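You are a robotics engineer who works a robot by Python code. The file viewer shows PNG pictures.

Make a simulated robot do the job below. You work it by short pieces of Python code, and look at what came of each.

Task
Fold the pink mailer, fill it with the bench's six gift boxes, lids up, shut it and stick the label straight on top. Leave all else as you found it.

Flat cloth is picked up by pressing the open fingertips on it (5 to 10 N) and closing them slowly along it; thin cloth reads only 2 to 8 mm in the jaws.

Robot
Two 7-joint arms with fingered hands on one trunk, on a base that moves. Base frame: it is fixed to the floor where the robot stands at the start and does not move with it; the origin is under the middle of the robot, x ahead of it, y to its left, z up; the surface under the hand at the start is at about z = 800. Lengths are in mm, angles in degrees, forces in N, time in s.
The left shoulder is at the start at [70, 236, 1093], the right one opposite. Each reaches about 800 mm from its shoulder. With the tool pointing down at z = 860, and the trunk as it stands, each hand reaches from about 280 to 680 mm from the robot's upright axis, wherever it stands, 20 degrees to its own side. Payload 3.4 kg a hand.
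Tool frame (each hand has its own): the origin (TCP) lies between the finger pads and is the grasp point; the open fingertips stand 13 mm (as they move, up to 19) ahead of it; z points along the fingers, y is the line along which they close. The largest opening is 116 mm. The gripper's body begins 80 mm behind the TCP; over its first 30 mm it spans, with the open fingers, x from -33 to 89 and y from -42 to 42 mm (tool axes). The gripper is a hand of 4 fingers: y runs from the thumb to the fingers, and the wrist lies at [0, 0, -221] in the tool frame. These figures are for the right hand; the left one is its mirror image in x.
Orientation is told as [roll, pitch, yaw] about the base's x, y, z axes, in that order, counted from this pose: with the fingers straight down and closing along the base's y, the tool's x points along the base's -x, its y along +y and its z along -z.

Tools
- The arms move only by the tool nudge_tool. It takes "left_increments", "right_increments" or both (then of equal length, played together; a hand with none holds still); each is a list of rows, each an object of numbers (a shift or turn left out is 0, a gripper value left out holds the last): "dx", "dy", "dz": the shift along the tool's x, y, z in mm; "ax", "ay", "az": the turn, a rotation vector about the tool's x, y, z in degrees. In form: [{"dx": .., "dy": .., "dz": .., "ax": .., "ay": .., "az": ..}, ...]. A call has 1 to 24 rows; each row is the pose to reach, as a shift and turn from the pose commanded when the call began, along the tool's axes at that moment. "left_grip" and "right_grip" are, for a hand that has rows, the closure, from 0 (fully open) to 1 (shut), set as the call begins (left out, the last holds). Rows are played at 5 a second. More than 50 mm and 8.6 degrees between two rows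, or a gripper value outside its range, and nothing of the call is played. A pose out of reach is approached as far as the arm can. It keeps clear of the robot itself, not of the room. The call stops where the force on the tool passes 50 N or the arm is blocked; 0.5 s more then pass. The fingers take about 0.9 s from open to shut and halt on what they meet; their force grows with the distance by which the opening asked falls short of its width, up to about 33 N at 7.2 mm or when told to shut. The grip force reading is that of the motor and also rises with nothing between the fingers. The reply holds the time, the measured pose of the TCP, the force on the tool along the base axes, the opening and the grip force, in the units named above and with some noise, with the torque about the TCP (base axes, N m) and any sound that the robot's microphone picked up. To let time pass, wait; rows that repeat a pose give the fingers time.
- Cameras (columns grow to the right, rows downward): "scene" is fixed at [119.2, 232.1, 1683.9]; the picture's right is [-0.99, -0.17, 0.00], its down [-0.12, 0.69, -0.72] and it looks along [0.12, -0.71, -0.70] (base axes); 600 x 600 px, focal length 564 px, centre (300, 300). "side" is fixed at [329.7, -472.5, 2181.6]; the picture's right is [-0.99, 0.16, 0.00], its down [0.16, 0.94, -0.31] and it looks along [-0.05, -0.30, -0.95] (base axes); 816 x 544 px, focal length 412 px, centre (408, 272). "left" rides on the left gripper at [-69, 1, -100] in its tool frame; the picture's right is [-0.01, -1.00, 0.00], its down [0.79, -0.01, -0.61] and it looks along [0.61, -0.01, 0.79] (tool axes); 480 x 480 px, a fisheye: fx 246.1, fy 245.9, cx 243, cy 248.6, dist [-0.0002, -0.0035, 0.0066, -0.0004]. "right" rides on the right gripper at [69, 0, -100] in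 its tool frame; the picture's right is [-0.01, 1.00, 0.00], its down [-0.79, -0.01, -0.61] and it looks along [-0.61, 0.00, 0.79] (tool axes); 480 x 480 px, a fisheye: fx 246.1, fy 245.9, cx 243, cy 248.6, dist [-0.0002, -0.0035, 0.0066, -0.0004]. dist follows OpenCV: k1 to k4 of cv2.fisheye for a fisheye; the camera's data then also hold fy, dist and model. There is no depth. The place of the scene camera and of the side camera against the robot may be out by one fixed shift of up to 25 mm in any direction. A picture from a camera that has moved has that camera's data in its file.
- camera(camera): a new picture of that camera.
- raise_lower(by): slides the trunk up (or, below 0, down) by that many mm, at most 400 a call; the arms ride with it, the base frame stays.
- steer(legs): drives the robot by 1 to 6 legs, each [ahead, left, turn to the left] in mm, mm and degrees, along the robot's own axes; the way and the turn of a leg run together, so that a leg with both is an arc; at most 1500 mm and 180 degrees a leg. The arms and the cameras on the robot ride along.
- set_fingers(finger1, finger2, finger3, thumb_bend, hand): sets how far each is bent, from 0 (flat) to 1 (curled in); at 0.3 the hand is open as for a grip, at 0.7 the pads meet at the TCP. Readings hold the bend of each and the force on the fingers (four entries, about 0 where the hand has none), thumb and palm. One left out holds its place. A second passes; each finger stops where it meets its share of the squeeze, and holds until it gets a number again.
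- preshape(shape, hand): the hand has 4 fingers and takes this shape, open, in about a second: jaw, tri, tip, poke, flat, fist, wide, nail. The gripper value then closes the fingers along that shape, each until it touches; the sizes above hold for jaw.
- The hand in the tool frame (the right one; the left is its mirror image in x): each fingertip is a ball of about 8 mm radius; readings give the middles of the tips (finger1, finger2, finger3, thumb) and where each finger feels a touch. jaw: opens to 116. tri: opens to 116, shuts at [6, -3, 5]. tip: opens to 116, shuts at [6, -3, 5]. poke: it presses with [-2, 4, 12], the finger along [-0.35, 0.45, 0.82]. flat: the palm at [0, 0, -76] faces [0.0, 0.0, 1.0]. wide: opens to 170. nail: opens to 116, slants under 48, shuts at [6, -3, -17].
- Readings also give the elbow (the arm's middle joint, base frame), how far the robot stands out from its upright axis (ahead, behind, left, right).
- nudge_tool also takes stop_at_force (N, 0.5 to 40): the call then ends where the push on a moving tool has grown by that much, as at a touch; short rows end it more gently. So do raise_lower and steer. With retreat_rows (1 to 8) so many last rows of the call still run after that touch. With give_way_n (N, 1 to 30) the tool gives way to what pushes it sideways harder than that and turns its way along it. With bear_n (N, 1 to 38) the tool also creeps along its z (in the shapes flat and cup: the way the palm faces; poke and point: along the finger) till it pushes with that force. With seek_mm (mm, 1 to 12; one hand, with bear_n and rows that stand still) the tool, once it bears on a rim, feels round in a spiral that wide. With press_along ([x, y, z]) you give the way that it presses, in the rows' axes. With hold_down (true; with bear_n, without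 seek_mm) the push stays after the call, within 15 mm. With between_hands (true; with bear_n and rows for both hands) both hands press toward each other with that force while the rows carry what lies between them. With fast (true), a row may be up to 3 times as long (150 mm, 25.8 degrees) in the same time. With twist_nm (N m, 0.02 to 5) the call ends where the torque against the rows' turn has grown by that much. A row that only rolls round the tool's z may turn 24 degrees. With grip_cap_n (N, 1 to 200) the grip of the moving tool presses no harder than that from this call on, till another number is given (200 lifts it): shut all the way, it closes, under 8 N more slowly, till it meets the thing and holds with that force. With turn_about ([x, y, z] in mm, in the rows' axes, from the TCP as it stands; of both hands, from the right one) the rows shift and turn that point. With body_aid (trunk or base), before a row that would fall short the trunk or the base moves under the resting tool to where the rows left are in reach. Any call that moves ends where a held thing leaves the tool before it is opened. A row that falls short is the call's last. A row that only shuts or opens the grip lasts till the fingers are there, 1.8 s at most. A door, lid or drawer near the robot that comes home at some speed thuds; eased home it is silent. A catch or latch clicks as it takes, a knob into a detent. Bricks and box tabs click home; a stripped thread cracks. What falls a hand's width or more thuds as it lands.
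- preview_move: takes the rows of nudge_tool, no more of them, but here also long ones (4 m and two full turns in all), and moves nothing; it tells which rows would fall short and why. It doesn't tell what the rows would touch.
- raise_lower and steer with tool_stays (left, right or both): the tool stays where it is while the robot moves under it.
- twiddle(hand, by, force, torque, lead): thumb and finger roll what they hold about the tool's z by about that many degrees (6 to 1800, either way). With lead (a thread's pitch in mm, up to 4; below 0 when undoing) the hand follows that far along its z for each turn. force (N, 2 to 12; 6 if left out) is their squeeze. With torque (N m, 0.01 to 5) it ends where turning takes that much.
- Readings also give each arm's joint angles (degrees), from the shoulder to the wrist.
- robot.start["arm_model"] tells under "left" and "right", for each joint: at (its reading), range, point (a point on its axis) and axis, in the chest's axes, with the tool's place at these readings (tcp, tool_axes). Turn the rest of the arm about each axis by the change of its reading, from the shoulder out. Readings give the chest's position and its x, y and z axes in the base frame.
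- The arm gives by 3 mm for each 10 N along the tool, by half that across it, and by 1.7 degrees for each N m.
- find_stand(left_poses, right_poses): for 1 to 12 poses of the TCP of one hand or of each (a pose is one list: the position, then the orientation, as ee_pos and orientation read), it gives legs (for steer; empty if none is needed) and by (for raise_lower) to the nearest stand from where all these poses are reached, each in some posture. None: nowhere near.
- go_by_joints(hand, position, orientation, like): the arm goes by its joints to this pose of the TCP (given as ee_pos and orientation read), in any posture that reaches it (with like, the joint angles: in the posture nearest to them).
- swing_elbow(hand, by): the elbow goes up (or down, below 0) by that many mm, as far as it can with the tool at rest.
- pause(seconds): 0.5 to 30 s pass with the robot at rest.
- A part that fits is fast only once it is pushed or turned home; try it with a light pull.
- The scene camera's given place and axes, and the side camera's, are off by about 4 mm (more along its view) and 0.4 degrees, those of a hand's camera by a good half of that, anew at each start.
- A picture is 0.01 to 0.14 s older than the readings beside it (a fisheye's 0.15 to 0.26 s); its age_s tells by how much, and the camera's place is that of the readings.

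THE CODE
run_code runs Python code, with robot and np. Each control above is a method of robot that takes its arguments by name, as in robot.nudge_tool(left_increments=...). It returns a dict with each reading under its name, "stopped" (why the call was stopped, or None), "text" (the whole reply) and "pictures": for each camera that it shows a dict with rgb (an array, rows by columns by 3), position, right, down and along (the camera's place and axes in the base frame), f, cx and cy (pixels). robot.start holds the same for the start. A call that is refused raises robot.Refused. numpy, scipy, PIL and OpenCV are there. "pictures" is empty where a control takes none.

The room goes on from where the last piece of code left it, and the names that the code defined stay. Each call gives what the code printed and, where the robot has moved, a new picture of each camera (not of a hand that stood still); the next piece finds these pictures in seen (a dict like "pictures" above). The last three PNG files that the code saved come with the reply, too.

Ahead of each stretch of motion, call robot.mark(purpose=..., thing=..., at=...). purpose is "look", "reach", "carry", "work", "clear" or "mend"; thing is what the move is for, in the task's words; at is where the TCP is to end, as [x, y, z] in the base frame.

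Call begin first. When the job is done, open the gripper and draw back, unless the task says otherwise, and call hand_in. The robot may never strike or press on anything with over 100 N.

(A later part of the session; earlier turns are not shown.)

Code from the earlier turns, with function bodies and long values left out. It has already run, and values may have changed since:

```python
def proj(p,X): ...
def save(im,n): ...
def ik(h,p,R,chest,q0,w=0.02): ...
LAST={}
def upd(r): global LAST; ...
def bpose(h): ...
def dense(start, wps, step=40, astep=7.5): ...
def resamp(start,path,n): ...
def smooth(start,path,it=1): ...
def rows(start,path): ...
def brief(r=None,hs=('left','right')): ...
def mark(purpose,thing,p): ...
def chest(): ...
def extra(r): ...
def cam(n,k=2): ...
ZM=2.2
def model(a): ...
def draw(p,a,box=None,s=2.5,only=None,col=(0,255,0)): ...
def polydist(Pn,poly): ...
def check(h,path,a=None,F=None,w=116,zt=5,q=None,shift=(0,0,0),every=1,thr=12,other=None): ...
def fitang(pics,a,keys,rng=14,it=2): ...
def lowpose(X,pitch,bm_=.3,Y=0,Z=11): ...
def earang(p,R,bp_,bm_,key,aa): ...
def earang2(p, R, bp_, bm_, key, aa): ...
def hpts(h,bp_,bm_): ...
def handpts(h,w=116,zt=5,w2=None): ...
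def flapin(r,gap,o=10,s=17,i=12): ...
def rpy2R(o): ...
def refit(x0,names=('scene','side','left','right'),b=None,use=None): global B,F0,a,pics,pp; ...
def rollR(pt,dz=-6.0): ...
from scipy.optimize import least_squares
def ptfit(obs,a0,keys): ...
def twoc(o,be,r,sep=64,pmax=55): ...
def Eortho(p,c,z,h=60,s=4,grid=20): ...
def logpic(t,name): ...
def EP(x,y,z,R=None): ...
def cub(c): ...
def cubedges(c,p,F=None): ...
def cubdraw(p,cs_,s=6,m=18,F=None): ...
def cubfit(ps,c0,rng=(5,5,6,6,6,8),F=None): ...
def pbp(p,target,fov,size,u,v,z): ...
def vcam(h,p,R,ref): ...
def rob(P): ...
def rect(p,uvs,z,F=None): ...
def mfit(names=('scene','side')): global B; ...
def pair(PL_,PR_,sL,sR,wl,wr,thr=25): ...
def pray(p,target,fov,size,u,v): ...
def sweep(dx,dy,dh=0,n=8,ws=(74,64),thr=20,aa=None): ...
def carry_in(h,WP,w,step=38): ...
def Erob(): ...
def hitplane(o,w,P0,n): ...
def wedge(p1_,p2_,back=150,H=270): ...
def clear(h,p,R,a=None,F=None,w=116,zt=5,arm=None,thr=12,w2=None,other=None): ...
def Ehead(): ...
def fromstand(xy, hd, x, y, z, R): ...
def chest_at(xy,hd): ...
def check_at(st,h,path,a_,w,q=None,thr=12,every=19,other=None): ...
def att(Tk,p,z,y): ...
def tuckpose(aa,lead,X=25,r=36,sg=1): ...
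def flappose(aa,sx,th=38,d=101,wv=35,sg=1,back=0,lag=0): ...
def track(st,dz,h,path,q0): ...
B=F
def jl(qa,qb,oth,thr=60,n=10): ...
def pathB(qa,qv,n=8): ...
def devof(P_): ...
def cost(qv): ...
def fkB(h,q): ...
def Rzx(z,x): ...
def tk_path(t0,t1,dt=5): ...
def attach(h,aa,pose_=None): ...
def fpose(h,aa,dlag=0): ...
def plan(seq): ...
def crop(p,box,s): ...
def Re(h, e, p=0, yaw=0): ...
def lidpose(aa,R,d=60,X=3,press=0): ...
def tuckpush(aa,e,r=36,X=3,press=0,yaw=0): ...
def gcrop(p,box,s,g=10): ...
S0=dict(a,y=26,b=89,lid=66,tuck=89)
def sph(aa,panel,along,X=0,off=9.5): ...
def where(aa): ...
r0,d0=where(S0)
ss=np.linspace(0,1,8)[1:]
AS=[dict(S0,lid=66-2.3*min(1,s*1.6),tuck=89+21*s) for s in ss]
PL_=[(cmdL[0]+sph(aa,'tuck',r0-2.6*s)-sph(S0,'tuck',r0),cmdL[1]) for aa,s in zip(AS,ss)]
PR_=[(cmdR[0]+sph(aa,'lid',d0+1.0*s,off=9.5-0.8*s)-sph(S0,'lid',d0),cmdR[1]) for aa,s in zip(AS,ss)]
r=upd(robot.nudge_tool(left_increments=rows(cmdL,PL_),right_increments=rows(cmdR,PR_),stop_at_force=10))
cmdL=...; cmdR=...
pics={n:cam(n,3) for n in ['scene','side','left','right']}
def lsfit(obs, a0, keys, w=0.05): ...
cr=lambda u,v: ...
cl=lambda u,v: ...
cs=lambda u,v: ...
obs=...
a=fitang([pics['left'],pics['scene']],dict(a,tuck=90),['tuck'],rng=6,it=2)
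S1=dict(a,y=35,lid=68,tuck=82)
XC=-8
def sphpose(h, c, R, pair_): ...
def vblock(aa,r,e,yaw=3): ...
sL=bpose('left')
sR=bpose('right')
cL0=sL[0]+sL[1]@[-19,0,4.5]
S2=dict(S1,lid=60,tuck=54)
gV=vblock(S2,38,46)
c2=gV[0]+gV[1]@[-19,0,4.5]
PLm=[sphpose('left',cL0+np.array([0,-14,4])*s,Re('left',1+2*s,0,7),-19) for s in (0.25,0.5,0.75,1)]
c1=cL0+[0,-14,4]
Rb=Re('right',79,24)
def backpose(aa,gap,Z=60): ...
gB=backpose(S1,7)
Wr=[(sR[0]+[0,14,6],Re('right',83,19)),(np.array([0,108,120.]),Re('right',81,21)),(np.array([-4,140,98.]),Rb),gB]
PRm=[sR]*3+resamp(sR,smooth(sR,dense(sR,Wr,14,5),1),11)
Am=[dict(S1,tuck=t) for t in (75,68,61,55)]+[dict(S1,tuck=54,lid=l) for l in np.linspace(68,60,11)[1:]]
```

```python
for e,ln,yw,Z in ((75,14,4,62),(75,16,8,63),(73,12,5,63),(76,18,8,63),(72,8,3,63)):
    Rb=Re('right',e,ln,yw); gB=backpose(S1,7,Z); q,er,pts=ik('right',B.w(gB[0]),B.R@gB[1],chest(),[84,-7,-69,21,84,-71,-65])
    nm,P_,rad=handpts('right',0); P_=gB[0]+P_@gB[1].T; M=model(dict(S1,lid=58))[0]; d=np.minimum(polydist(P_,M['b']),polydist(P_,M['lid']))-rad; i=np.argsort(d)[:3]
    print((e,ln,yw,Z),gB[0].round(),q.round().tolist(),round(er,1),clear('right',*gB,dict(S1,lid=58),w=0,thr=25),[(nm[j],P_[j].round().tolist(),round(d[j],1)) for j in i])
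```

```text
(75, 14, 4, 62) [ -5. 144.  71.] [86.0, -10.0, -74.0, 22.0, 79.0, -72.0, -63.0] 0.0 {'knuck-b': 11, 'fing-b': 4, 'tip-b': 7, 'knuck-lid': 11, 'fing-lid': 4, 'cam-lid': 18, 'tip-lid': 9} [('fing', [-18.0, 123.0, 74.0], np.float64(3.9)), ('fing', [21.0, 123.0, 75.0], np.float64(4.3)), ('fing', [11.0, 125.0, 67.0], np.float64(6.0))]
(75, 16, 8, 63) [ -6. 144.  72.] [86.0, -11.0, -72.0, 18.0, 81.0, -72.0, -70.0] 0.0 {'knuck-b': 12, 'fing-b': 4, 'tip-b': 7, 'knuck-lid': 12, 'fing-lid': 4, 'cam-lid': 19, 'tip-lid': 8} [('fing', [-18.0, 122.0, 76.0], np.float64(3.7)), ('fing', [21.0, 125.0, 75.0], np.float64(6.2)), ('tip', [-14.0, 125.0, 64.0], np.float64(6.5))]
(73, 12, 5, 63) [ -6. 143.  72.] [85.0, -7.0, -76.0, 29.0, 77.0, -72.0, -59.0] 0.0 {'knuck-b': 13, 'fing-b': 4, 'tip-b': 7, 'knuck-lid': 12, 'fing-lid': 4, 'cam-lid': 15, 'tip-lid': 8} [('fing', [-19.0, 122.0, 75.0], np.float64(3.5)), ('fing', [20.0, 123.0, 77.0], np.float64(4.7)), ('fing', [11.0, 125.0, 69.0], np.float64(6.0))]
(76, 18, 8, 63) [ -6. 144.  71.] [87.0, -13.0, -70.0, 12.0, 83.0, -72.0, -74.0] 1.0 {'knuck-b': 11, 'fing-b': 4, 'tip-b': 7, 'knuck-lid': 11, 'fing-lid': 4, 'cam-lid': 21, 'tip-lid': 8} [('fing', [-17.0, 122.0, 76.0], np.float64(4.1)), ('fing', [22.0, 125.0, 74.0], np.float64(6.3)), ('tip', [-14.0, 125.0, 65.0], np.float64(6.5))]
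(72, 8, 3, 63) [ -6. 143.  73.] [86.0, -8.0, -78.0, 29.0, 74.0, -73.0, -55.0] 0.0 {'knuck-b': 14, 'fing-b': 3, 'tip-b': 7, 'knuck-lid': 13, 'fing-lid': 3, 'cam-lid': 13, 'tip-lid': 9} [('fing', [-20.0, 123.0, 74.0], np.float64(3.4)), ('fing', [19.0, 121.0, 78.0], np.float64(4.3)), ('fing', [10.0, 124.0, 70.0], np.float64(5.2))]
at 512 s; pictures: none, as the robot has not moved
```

```python
Rb=Re('right',74,13,4); XC=-11; gB=backpose(S1,7,63); XC=-5
gV=vblock(S2,38,46); c2=gV[0]+gV[1]@[-19,0,4.5]
PLm=[sphpose('left',cL0+np.array([0,-14,4])*s,Re('left',1+2*s,0,7),-19) for s in (0.25,0.5,0.75,1)]
for s in np.linspace(0,1,11)[1:]:
    PLm.append(sphpose('left',c1+(c2-c1)*s,Re('left',3+43*np.interp(s,[0,0.3,1],[0,0.12,1]),0,7-5*s),-19))
Wr=[(sR[0]+[0,14,6],Re('right',83,18)),(np.array([-1,108,121.]),Re('right',79,16,2)),(np.array([-7,141,101.]),Re('right',75,14,4)),gB]
PRm=[sR]*3+resamp(sR,smooth(sR,dense(sR,Wr,14,5),1),11)
check('right',PRm,Am,w=0,thr=7,every=20); pair(PLm,PRm,sL,sR,0,0,thr=35)
mark('mend','pink mailer: back the mailer with the right hand, as it slid',gB[0])
r=upd(robot.nudge_tool(left_increments=rows(sL,PLm),right_increments=rows(sR,PRm))); extra(r); brief(r); cmdL=PLm[-1]; cmdR=PRm[-1]; print(cmdL[0],cmdR[0])
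pics={n:cam(n,3) for n in ['scene','side','left','right']}
a=dict(S2)
save(draw(pics['right'],a,(0,0,480,400),2.2),'a.png'); save(draw(pics['left'],a,(0,0,480,300),2.5),'b.png'); save(draw(pics['scene'],a,(180,255,350,395),6),'c.png')
```

```text
0 [  4.  59. 120.] [84, 12, -71, 64, 84, -85, -39]  {'fing-lid': 7, 'tip-lid': 1}
1 [  4.  59. 120.] [84, 12, -71, 64, 84, -85, -39]  {'fing-lid': 7, 'tip-lid': 1}
2 [  4.  59. 120.] [84, 12, -71, 64, 84, -85, -39]  {'fing-lid': 7, 'tip-lid': 1}
3 [  4.  66. 123.] [85, 11, -71, 62, 84, -85, -40]  {'tip-lid': 6}
12 [ -8. 143.  82.] [87, -9, -75, 25, 78, -73, -60]  {'fing-b': 7, 'tip-b': 7, 'fing-lid': 7, 'tip-lid': 6}
13 [ -8. 143.  72.] [86, -9, -75, 25, 78, -72, -60]  {'fing-b': 4, 'fing-lid': 4}
hand-hand {}
left p [ -5.3 -41.7 157.2] z [0.03, 0.7, -0.72] x [0.02, 0.72, 0.7] F [-0.8 -0.8  1.4] w 0.0 gf 25.1 ff [0.0, 0.0, 0.1, 0.0, 0.1, 0.1] q [87, 26, -82, 123, 46, -99, -2]
right p [ -8.4 143.8  71.3] z [-0.23, 0.26, -0.94] x [0.0, -0.96, -0.27] F [-0.  -0.1 -0.5] w 0.1 gf 25.0 ff [0.0, 0.1, 0.1, 0.0, 0.0, 0.0] q [85, -8, -74, 26, 76, -73, -60]
[ -6.5 -42.7 155.6] [ -8.1 143.5  72. ]
at 516 s; pictures: scene, right, left, side, a.png, b.png, c.png
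```

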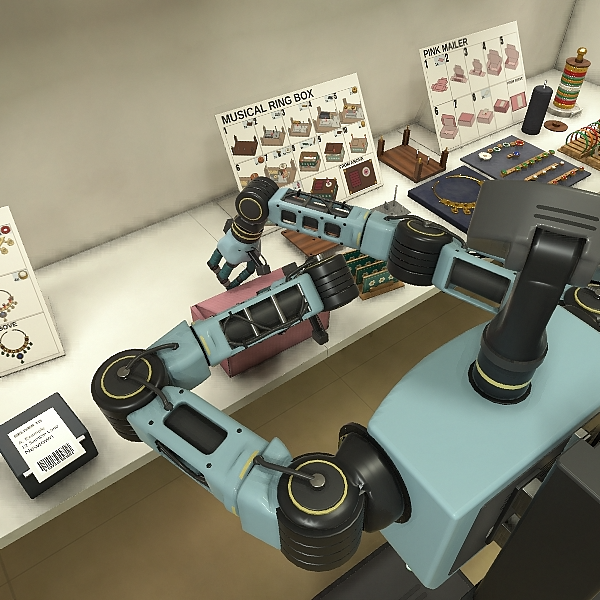

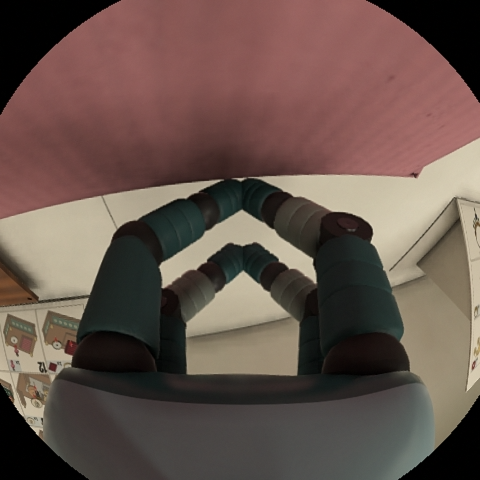

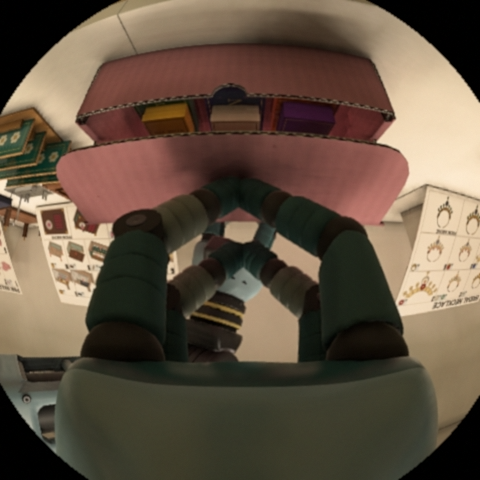

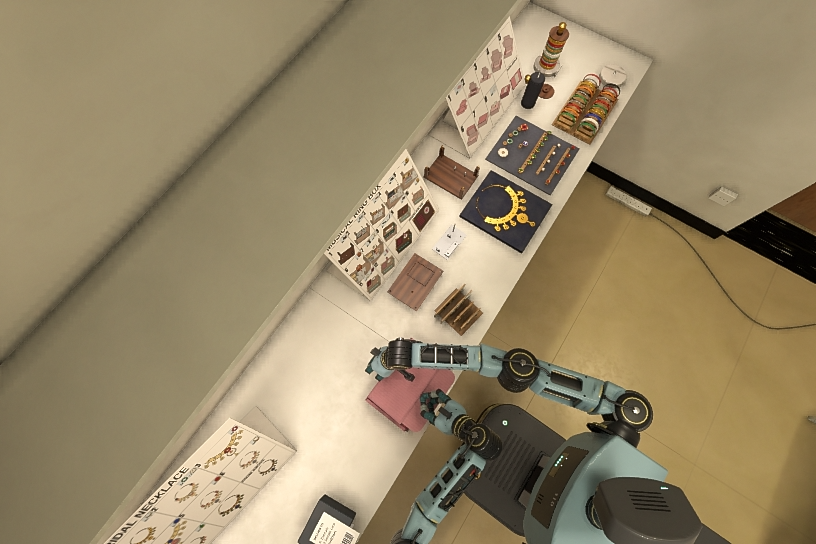

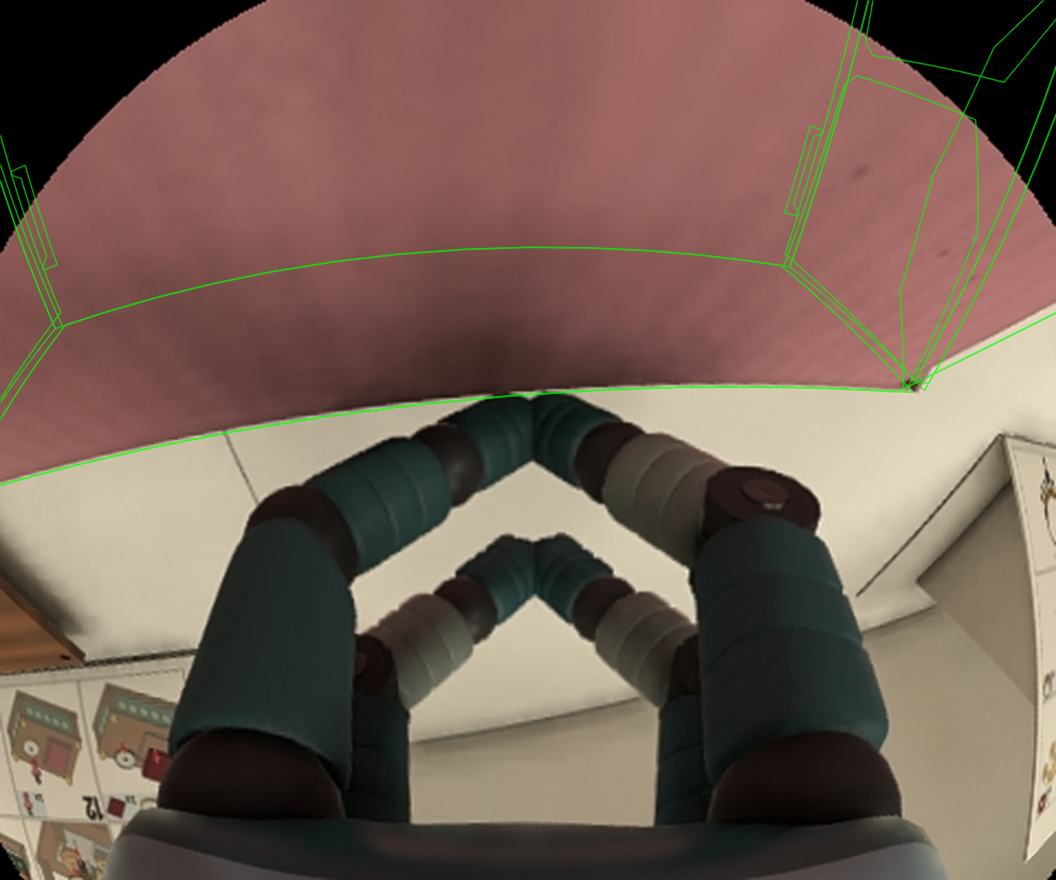

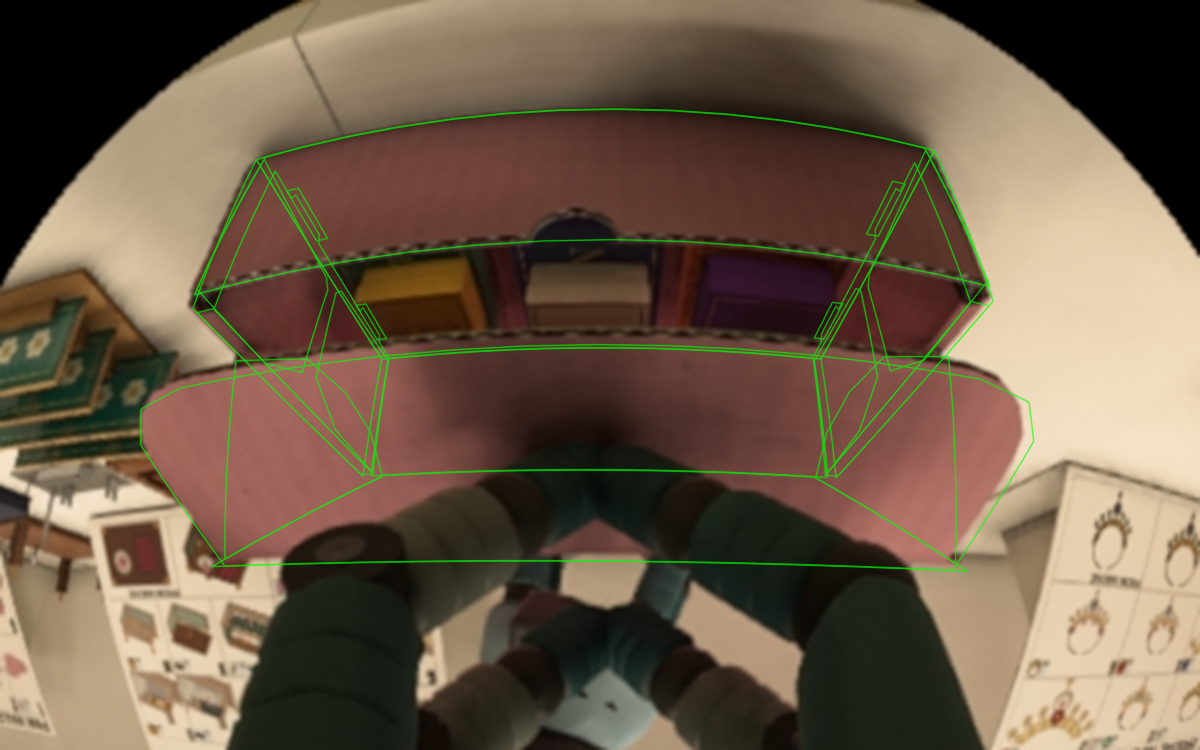

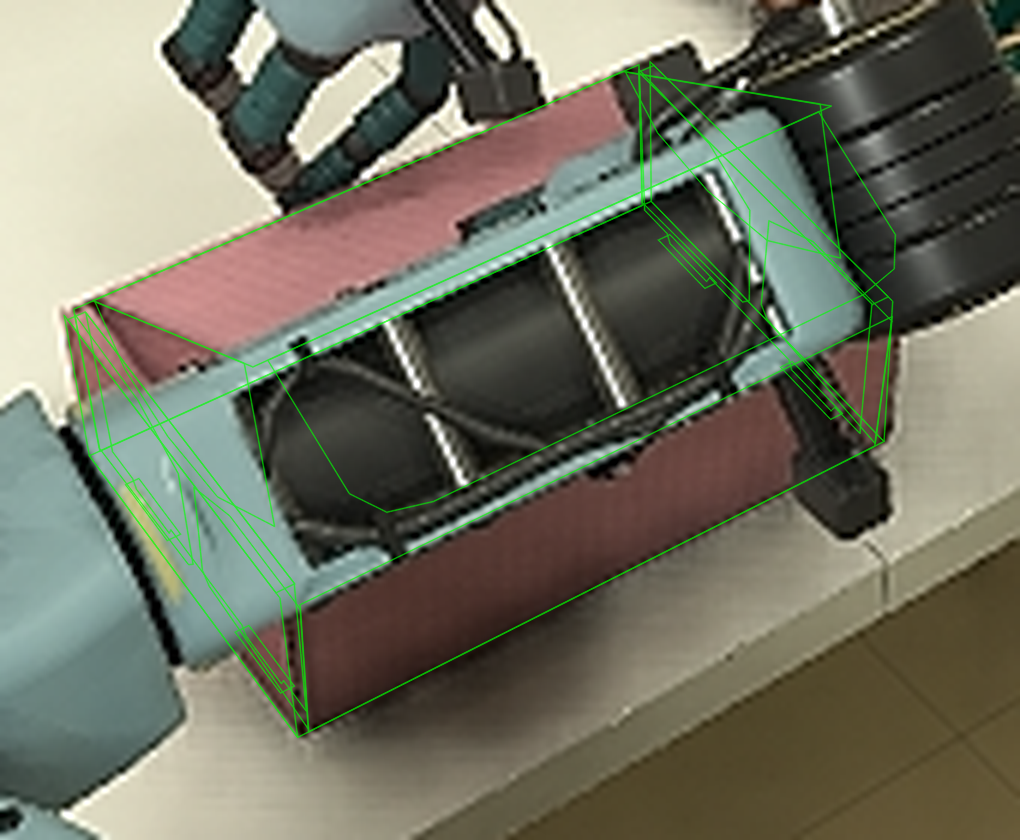

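```python
from scipy.optimize import brentq
cl2=lambda u,v:(u/2.5-0.3,v/2.5-0.3)
a=lsfit([('left','lid',1,cl2(221,556)),('left','lid',2,cl2(960,560)),('left','f',1,cl2(200,291)),('left','f',2,cl2(984,286))],dict(S1,lid=61.5),['lid'])
a=fitang([pics['left']],dict(a,tuck=57),['tuck'],rng=6,it=2); where(a)
def upper(aa,pose_):
    p,R=pose_; T=model(aa)[1]['lid']; m=T[:3,:3].T@(p+R@[19,0,4.5]-T[:3,3]); return 287-m[1],ZM-m[2]-9.5   # s from the lid's edge, gap
def e_touch(aa,r,gap=0): return brentq(lambda e:upper(aa,vblock(aa,r,e,2))[1]-gap,15,85)
for lid in (61,66,71,75):
    for t,r_ in ((106,25),(110,24),(106,23)):
        aa=dict(a,y=33.5,lid=lid,tuck=t); e=e_touch(aa,r_); g=vblock(aa,r_,e,2)
        print(lid,t,r_,'e %.1f s %.1f'%(e,upper(aa,g)[0]),g[0].round(1),'lower',(g[0]+g[1]@[-19,0,4.5]).round(1),'tip',model(aa)[0]['tuck'][3,1:].round(1),model(aa)[0]['f'][1,1:].round(1))
```

```text
{'lid': np.float64(61.0)} [-4.4, 0.6, 3.4, 0.7, -2.4, 1.3, 2.2, -0.0]
{'tuck': 51.0}
left r 34.7 off 10.8 | right d -19.6 off 0.3/1.6 | tuck tip [-74.8 121.1] front top [-46.1  70.1]
61 106 25 e 47.9 s 9.5 [ -6.  -21.5 137.2] lower [ -6.4 -32.6 121.1] tip [-34.   83.7] [-47.6  70.1]
61 110 24 e 51.7 s 13.3 [ -5.9 -18.7 136.4] lower [ -6.4 -30.9 121.1] tip [-29.8  82.8] [-47.6  70.1]
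61 106 23 e 55.7 s 13.7 [ -5.9 -19.  137.5] lower [ -6.4 -32.1 123.1] tip [-34.   83.7] [-47.6  70.1]
66 106 25 e 42.9 s 9.5 [ -6.1 -26.8 125.6] lower [ -6.5 -36.5 108.6] tip [-34.6  71.4] [-47.6  70.1]
66 110 24 e 46.7 s 13.3 [ -6.1 -24.  125.1] lower [ -6.4 -34.7 108.8] tip [-30.4  70.9] [-47.6  70.1]
66 106 23 e 50.7 s 13.7 [ -6.1 -24.3 126.1] lower [ -6.5 -36.2 110.6] tip [-34.6  71.4] [-47.6  70.1]
71 106 25 e 37.9 s 9.5 [ -6.2 -31.1 113.6] lower [ -6.5 -39.3  95.9] tip [-34.1  59.1] [-47.6  70.1]
71 110 24 e 41.7 s 13.3 [ -6.2 -28.3 113.3] lower [ -6.5 -37.5  96.2] tip [-29.9  59. ] [-47.6  70.1]
71 106 23 e 45.7 s 13.7 [ -6.2 -28.7 114.4] lower [ -6.5 -39.1  97.9] tip [-34.1  59.1] [-47.6  70.1]
75 106 25 e 33.9 s 9.5 [ -6.3 -33.8 103.8] lower [ -6.6 -40.7  85.5] tip [-33.   49.3] [-47.6  70.1]
75 110 24 e 37.7 s 13.3 [ -6.2 -30.9 103.7] lower [ -6.5 -39.   85.9] tip [-28.7  49.5] [-47.6  70.1]
75 106 23 e 41.7 s 13.7 [ -6.2 -31.4 104.7] lower [ -6.6 -40.7  87.5] tip [-33.   49.3] [-47.6  70.1]
at 516 s; pictures: none, as the robot has not moved
```

```python
S3=dict(a,lid=61,tuck=55); sL=bpose('left'); sR=bpose('right')
ss=np.linspace(0,1,13)[1:]
AS=[dict(S3,y=35-1.5*min(1,s*3),tuck=55+56*s) for s in ss]
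PL_=[vblock(aa,35-11*s,46+2.5*s,2) for aa,s in zip(AS,ss)]
PR_=[(sR[0]+np.array([0,-6.5,0])*min(1,s*3.5),sR[1]) for s in ss]
print([p[0].round(1).tolist() for p in PL_[::2]],[round(upper(aa,p)[1],1) for aa,p in zip(AS,PL_)])
mark('work','pink mailer: fold the tuck flap in',PL_[-1][0])
r=upd(robot.nudge_tool(left_increments=rows(sL,PL_),right_increments=rows(sR,PR_),stop_at_force=14)); extra(r); brief(r)
if not r['stopped']: cmdL=PL_[-1]; cmdR=PR_[-1]
pics={n:cam(n,3) for n in ['scene','side','left','right']}
a=dict(AS[-1],tuck=105); where(a)
save(draw(pics['right'],a,(0,0,480,400),2.2),'a.png'); save(draw(pics['left'],a,(0,0,480,300),2.5),'b.png'); save(draw(pics['side'],a,(350,330,480,450),7),'c.png')
```

```text
[[-6.4, -39.9, 150.9], [-6.3, -37.3, 146.5], [-6.3, -33.8, 142.9], [-6.2, -29.7, 140.2], [-6.1, -25.5, 138.3], [-6.0, -21.3, 137.1]] [np.float64(2.4), np.float64(1.2), np.float64(0.2), np.float64(-0.5), np.float64(-1.0), np.float64(-1.3), np.float64(-1.4), np.float64(-1.3), np.float64(-1.0), np.float64(-0.6), np.float64(-0.0), np.float64(0.7)]
  >> right_touch: [-, -, -, [25.7, -16.1, -8.8]]
  >> stopped in row 9 (left hand): the force on the tool changed by as much as was asked; the commanded pose now lies on the row's line, as far along as the tool got
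STOPPED: stopped in row 9 (left hand): the force on the tool changed by as much as was asked; the commanded pose now lies on the row's line, as far along as the tool got
left p [ -7.7 -32.8 141.7] z [0.03, 0.68, -0.73] x [0.02, 0.73, 0.68] F [-1.  -2.4  3.4] w 0.0 gf 25.1 ff [0.1, 0.1, 0.0, 0.0, 0.0, 0.0] q [85, 26, -82, 121, 46, -96, -3]
right p [ -6.7 139.7  70.4] z [-0.23, 0.26, -0.94] x [0.0, -0.96, -0.27] F [-0.4  2.7  0.2] w 0.1 gf 25.0 ff [0.0, 0.1, 0.0, 0.0, 1.1, 0.1] q [84, -6, -74, 32, 75, -74, -57]
left r 23.8 off 20.9 | right d -17.8 off -1.7/-0.4 | tuck tip [-35.  84.] front top [-47.6  70.1]
at 518 s; pictures: scene, right, left, side, a.png, b.png, c.png
```

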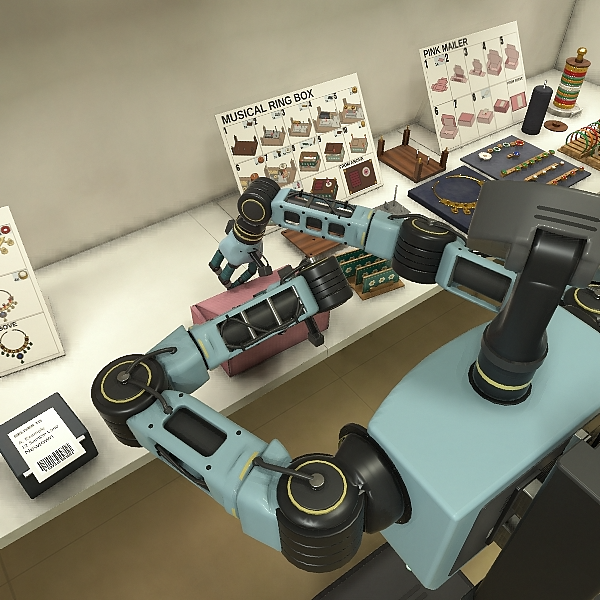

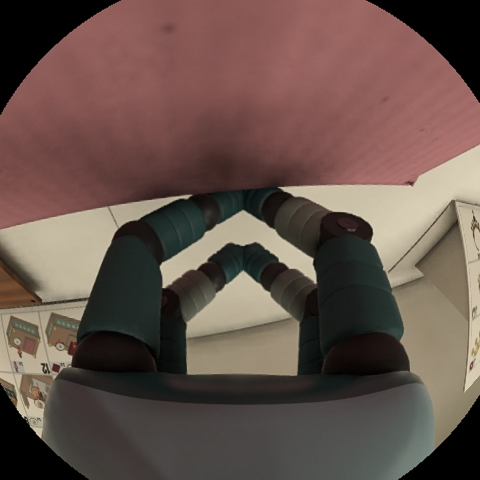

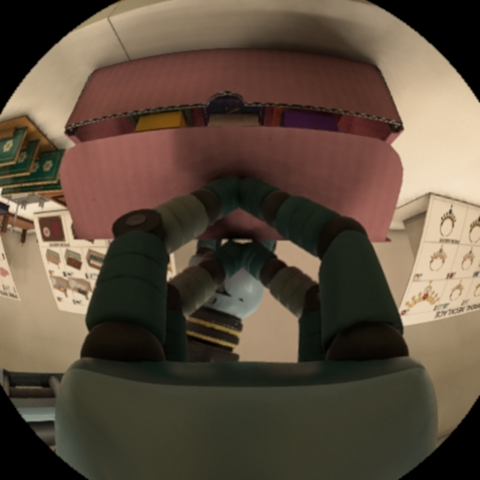

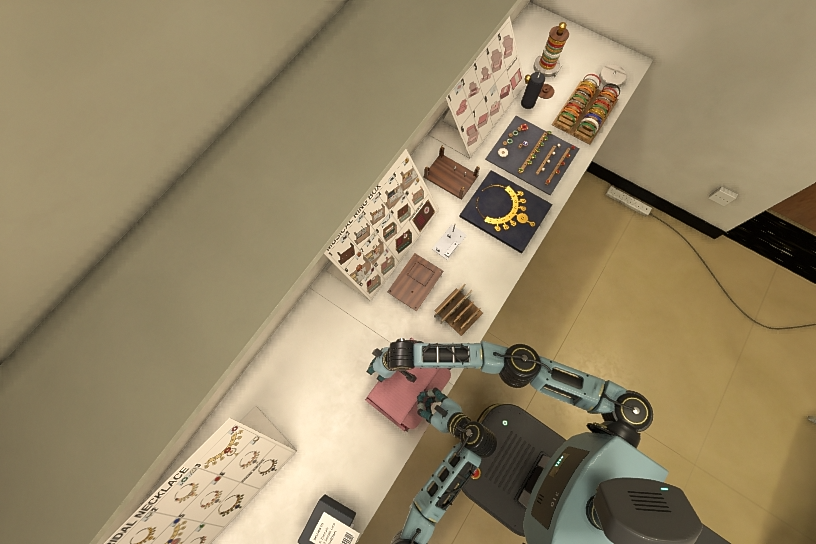

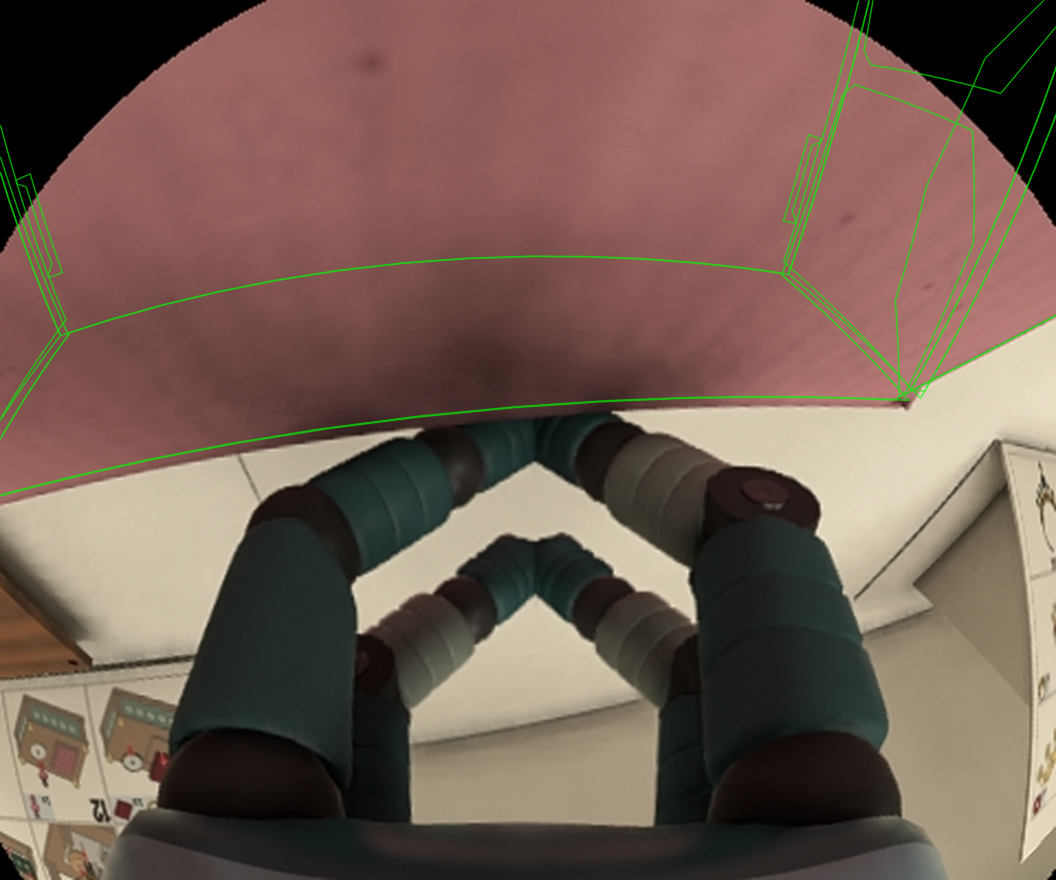

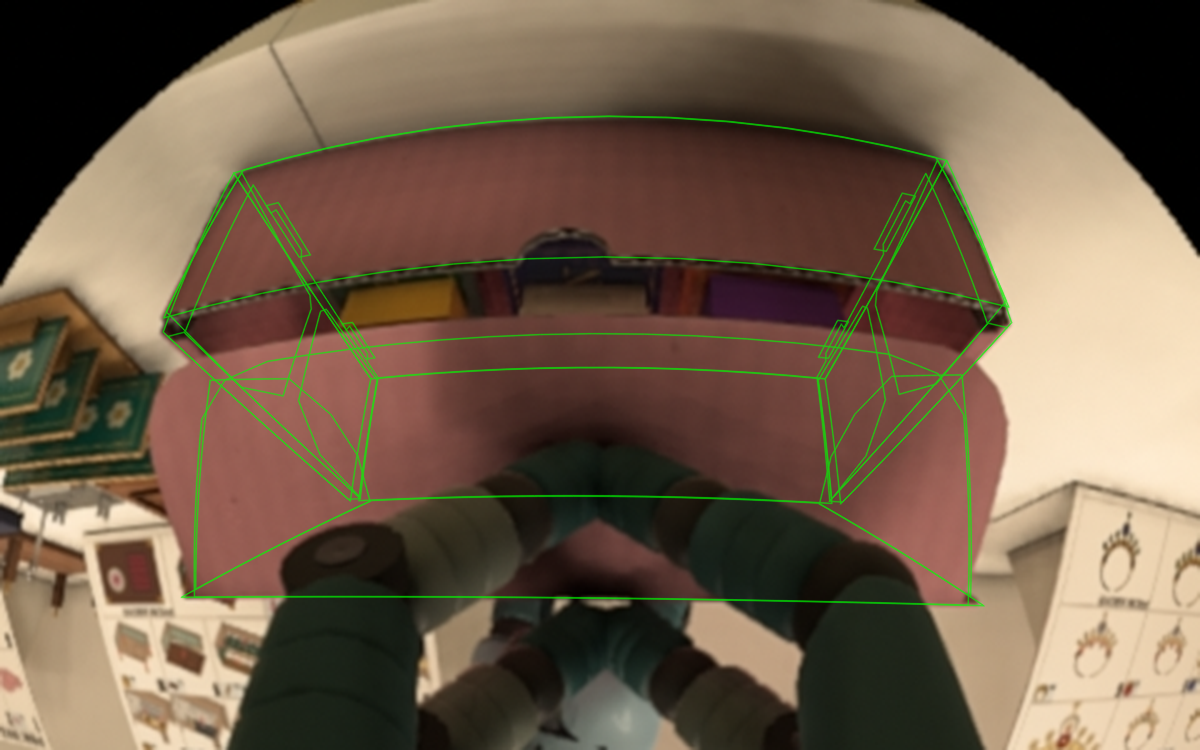

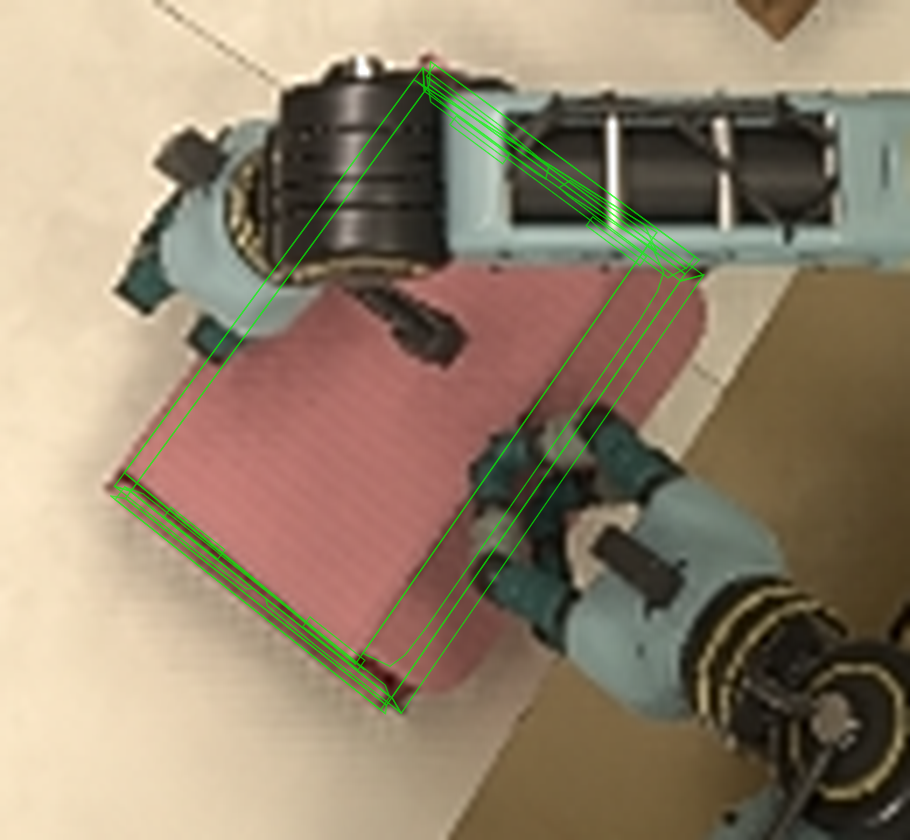

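```python
a=dict(a,y=34.5,b=88.5,lid=61.5,tuck=78)
a=fitang([pics['left'],pics['side']],a,['tuck'],rng=9,it=2); where(a); print(upper(a,bpose('left')))
K=model(a)[0]['lid'][1,1:]; p,R=bpose('left'); print('K',K.round(1),'lower',(p+R@[-19,0,4.5])[1:].round(1),'upper',(p+R@[19,0,4.5])[1:].round(1))
save(draw(pics['left'],a,(0,0,480,300),2.5,only=['tuck','lid','f']),'b.png'); save(draw(pics['side'],a,(350,330,480,450),7,only=['tuck','lid']),'c.png')
print(LAST['left_touch'] if 'left_touch' in LAST else '', LAST['left_finger forces'],LAST['left_torque'])
```

```text
{'tuck': 77.0}
left r 31.9 off 8.4 | right d -16.4 off -2.5/-1.2 | tuck tip [-59.3  98.3] front top [-46.6  70.1]
(np.float64(-4.249847759505599), np.float64(-2.380765179684306))
K [-18.2 143.1] lower [-43.6 125.5] upper [-15.8 151.4]
[[-19.3, 2.3, 3.5], [19.0, 2.2, 2.7], [18.5, -1.0, 3.1], [-18.4, -1.0, 3.5]] [0.1, 0.1, 0.0, 0.0, 0.0, 0.0] [-0.01, 0.0, -0.04]
at 518 s; pictures: b.png, c.png
```

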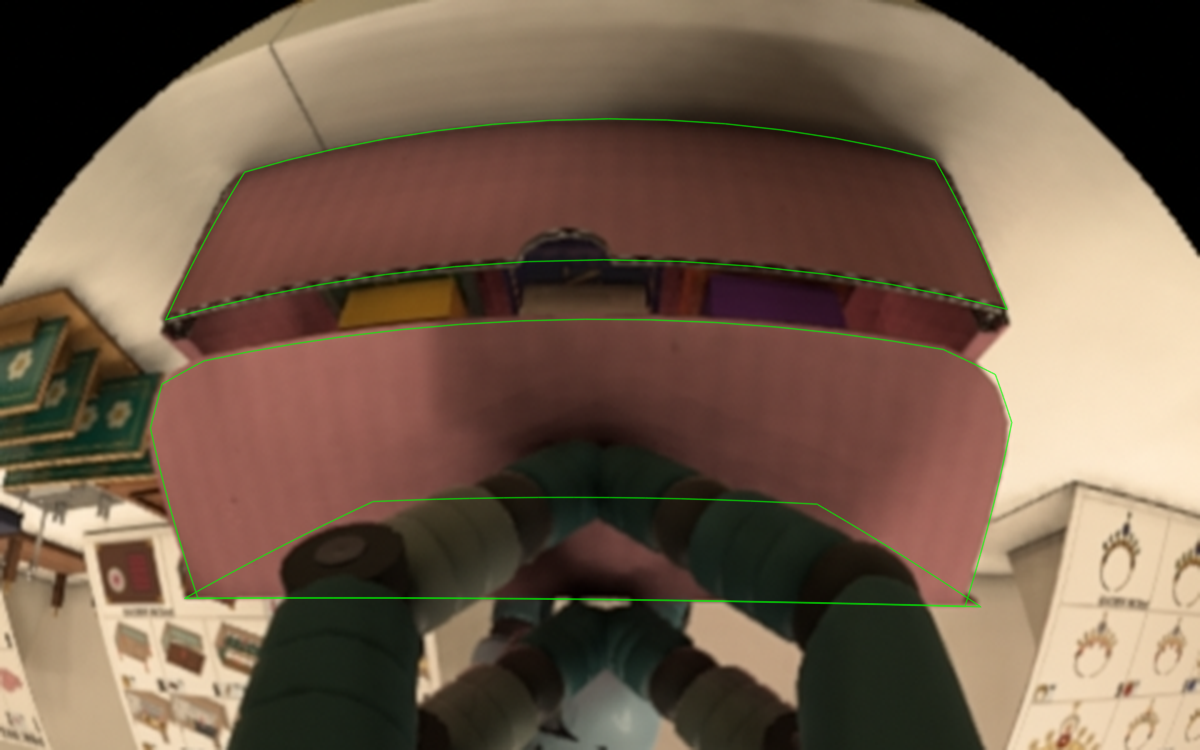

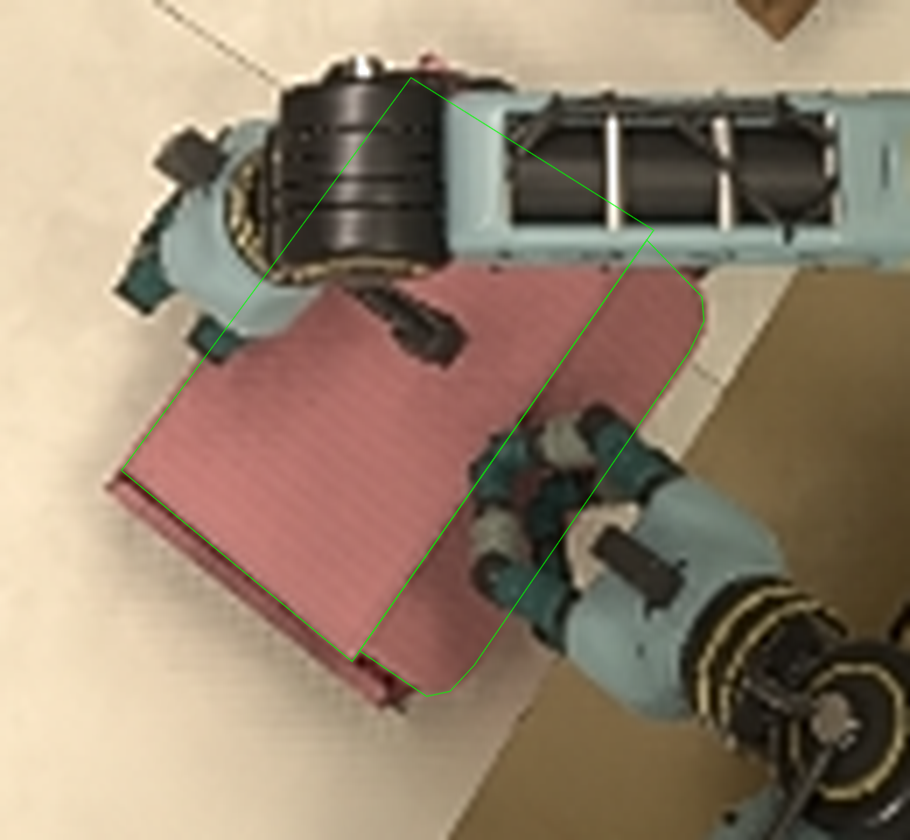

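```python
S4=dict(a); sL=bpose('left'); cL0=sL[0]+sL[1]@[-19,0,4.5]
ss=np.linspace(0,1,13)[1:]
es=np.interp(ss,[0,0.35,0.7,1],[47,27,13,10]); tt=np.interp(ss,[0,0.3,1],[77,80,112]); rr=31.9-6.3*np.radians((47-es)+(tt-77))
AS=[dict(S4,tuck=t) for t in tt]
c0=sph(S4,'tuck',31.9,off=8.4)
PL_=[sphpose('left',cL0+sph(aa,'tuck',r_,off=8.4)-c0,Re('left',e,0,2+4*s),-19) for aa,r_,e,s in zip(AS,rr,es,ss)]
print([round(float(np.linalg.norm((p+R@[19,0,4.5])[1:]-K)),1) for p,R in PL_],rr.round(1))
check('left',PL_,AS,w=0,thr=-5,every=4)
mark('work','pink mailer: fold the tuck flap in',PL_[-1][0])
r=upd(robot.nudge_tool(left_increments=rows(sL,PL_),stop_at_force=12)); extra(r); brief(r)
if not r['stopped']: cmdL=PL_[-1]
pics={n:cam(n,3) for n in ['scene','side','left','right']}
a=fitang([pics['left'],pics['scene']],dict(S4,tuck=104),['tuck'],rng=9,it=2); where(a)
save(draw(pics['right'],a,(0,0,480,400),2.2,only=['tuck','lid','f']),'a.png'); save(draw(pics['left'],a,(0,0,480,300),2.5,only=['tuck','lid','f']),'b.png'); save(draw(pics['scene'],a,(180,255,350,395),6,only=['tuck','lid','f']),'c.png')
```

```text
[10.6, 12.7, 14.8, 16.5, 16.7, 16.9, 17.0, 17.3, 16.8, 16.1, 15.5, 15.1] [31.3 30.7 30.1 29.3 28.5 27.7 26.9 26.1 25.5 25.  24.5 24. ]
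0 [ -8. -34. 143.] [85, 27, -85, 123, 40, -96, -1]  {}
4 [ -8. -35. 144.] [85, 27, -96, 130, 16, -97, 7]  {}
8 [ -8. -32. 141.] [84, 27, -105, 130, -2, -98, 12]  {}
11 [ -8. -29. 140.] [84, 27, -107, 129, -6, -96, 13]  {}
  >> right_touch: [-, -, -, [26.1, -16.5, -8.7]]
left p [ -6.3 -28.3 139.2] z [0.1, 0.98, -0.18] x [0.02, 0.18, 0.98] F [ 0.4 -4.8  1.9] w 0.0 gf 25.2 ff [0.0, 0.1, 0.0, 0.0, 0.1, 0.0] q [84, 28, -107, 130, -5, -97, 13]
right p [ -6.5 139.9  70.5] z [-0.23, 0.26, -0.94] x [0.0, -0.96, -0.27] F [0.2 3.8 0.2] w 0.1 gf 25.0 ff [0.0, 0.0, 0.0, 0.0, 1.5, 0.1] q [85, -6, -74, 32, 75, -74, -57]
{'tuck': 112.0}
left r 24.8 off 8.2 | right d -16.4 off -2.4/-1.0 | tuck tip [-26.1  82.5] front top [-46.6  70.1]
at 521 s; pictures: scene, left, side, a.png, b.png, c.png
```

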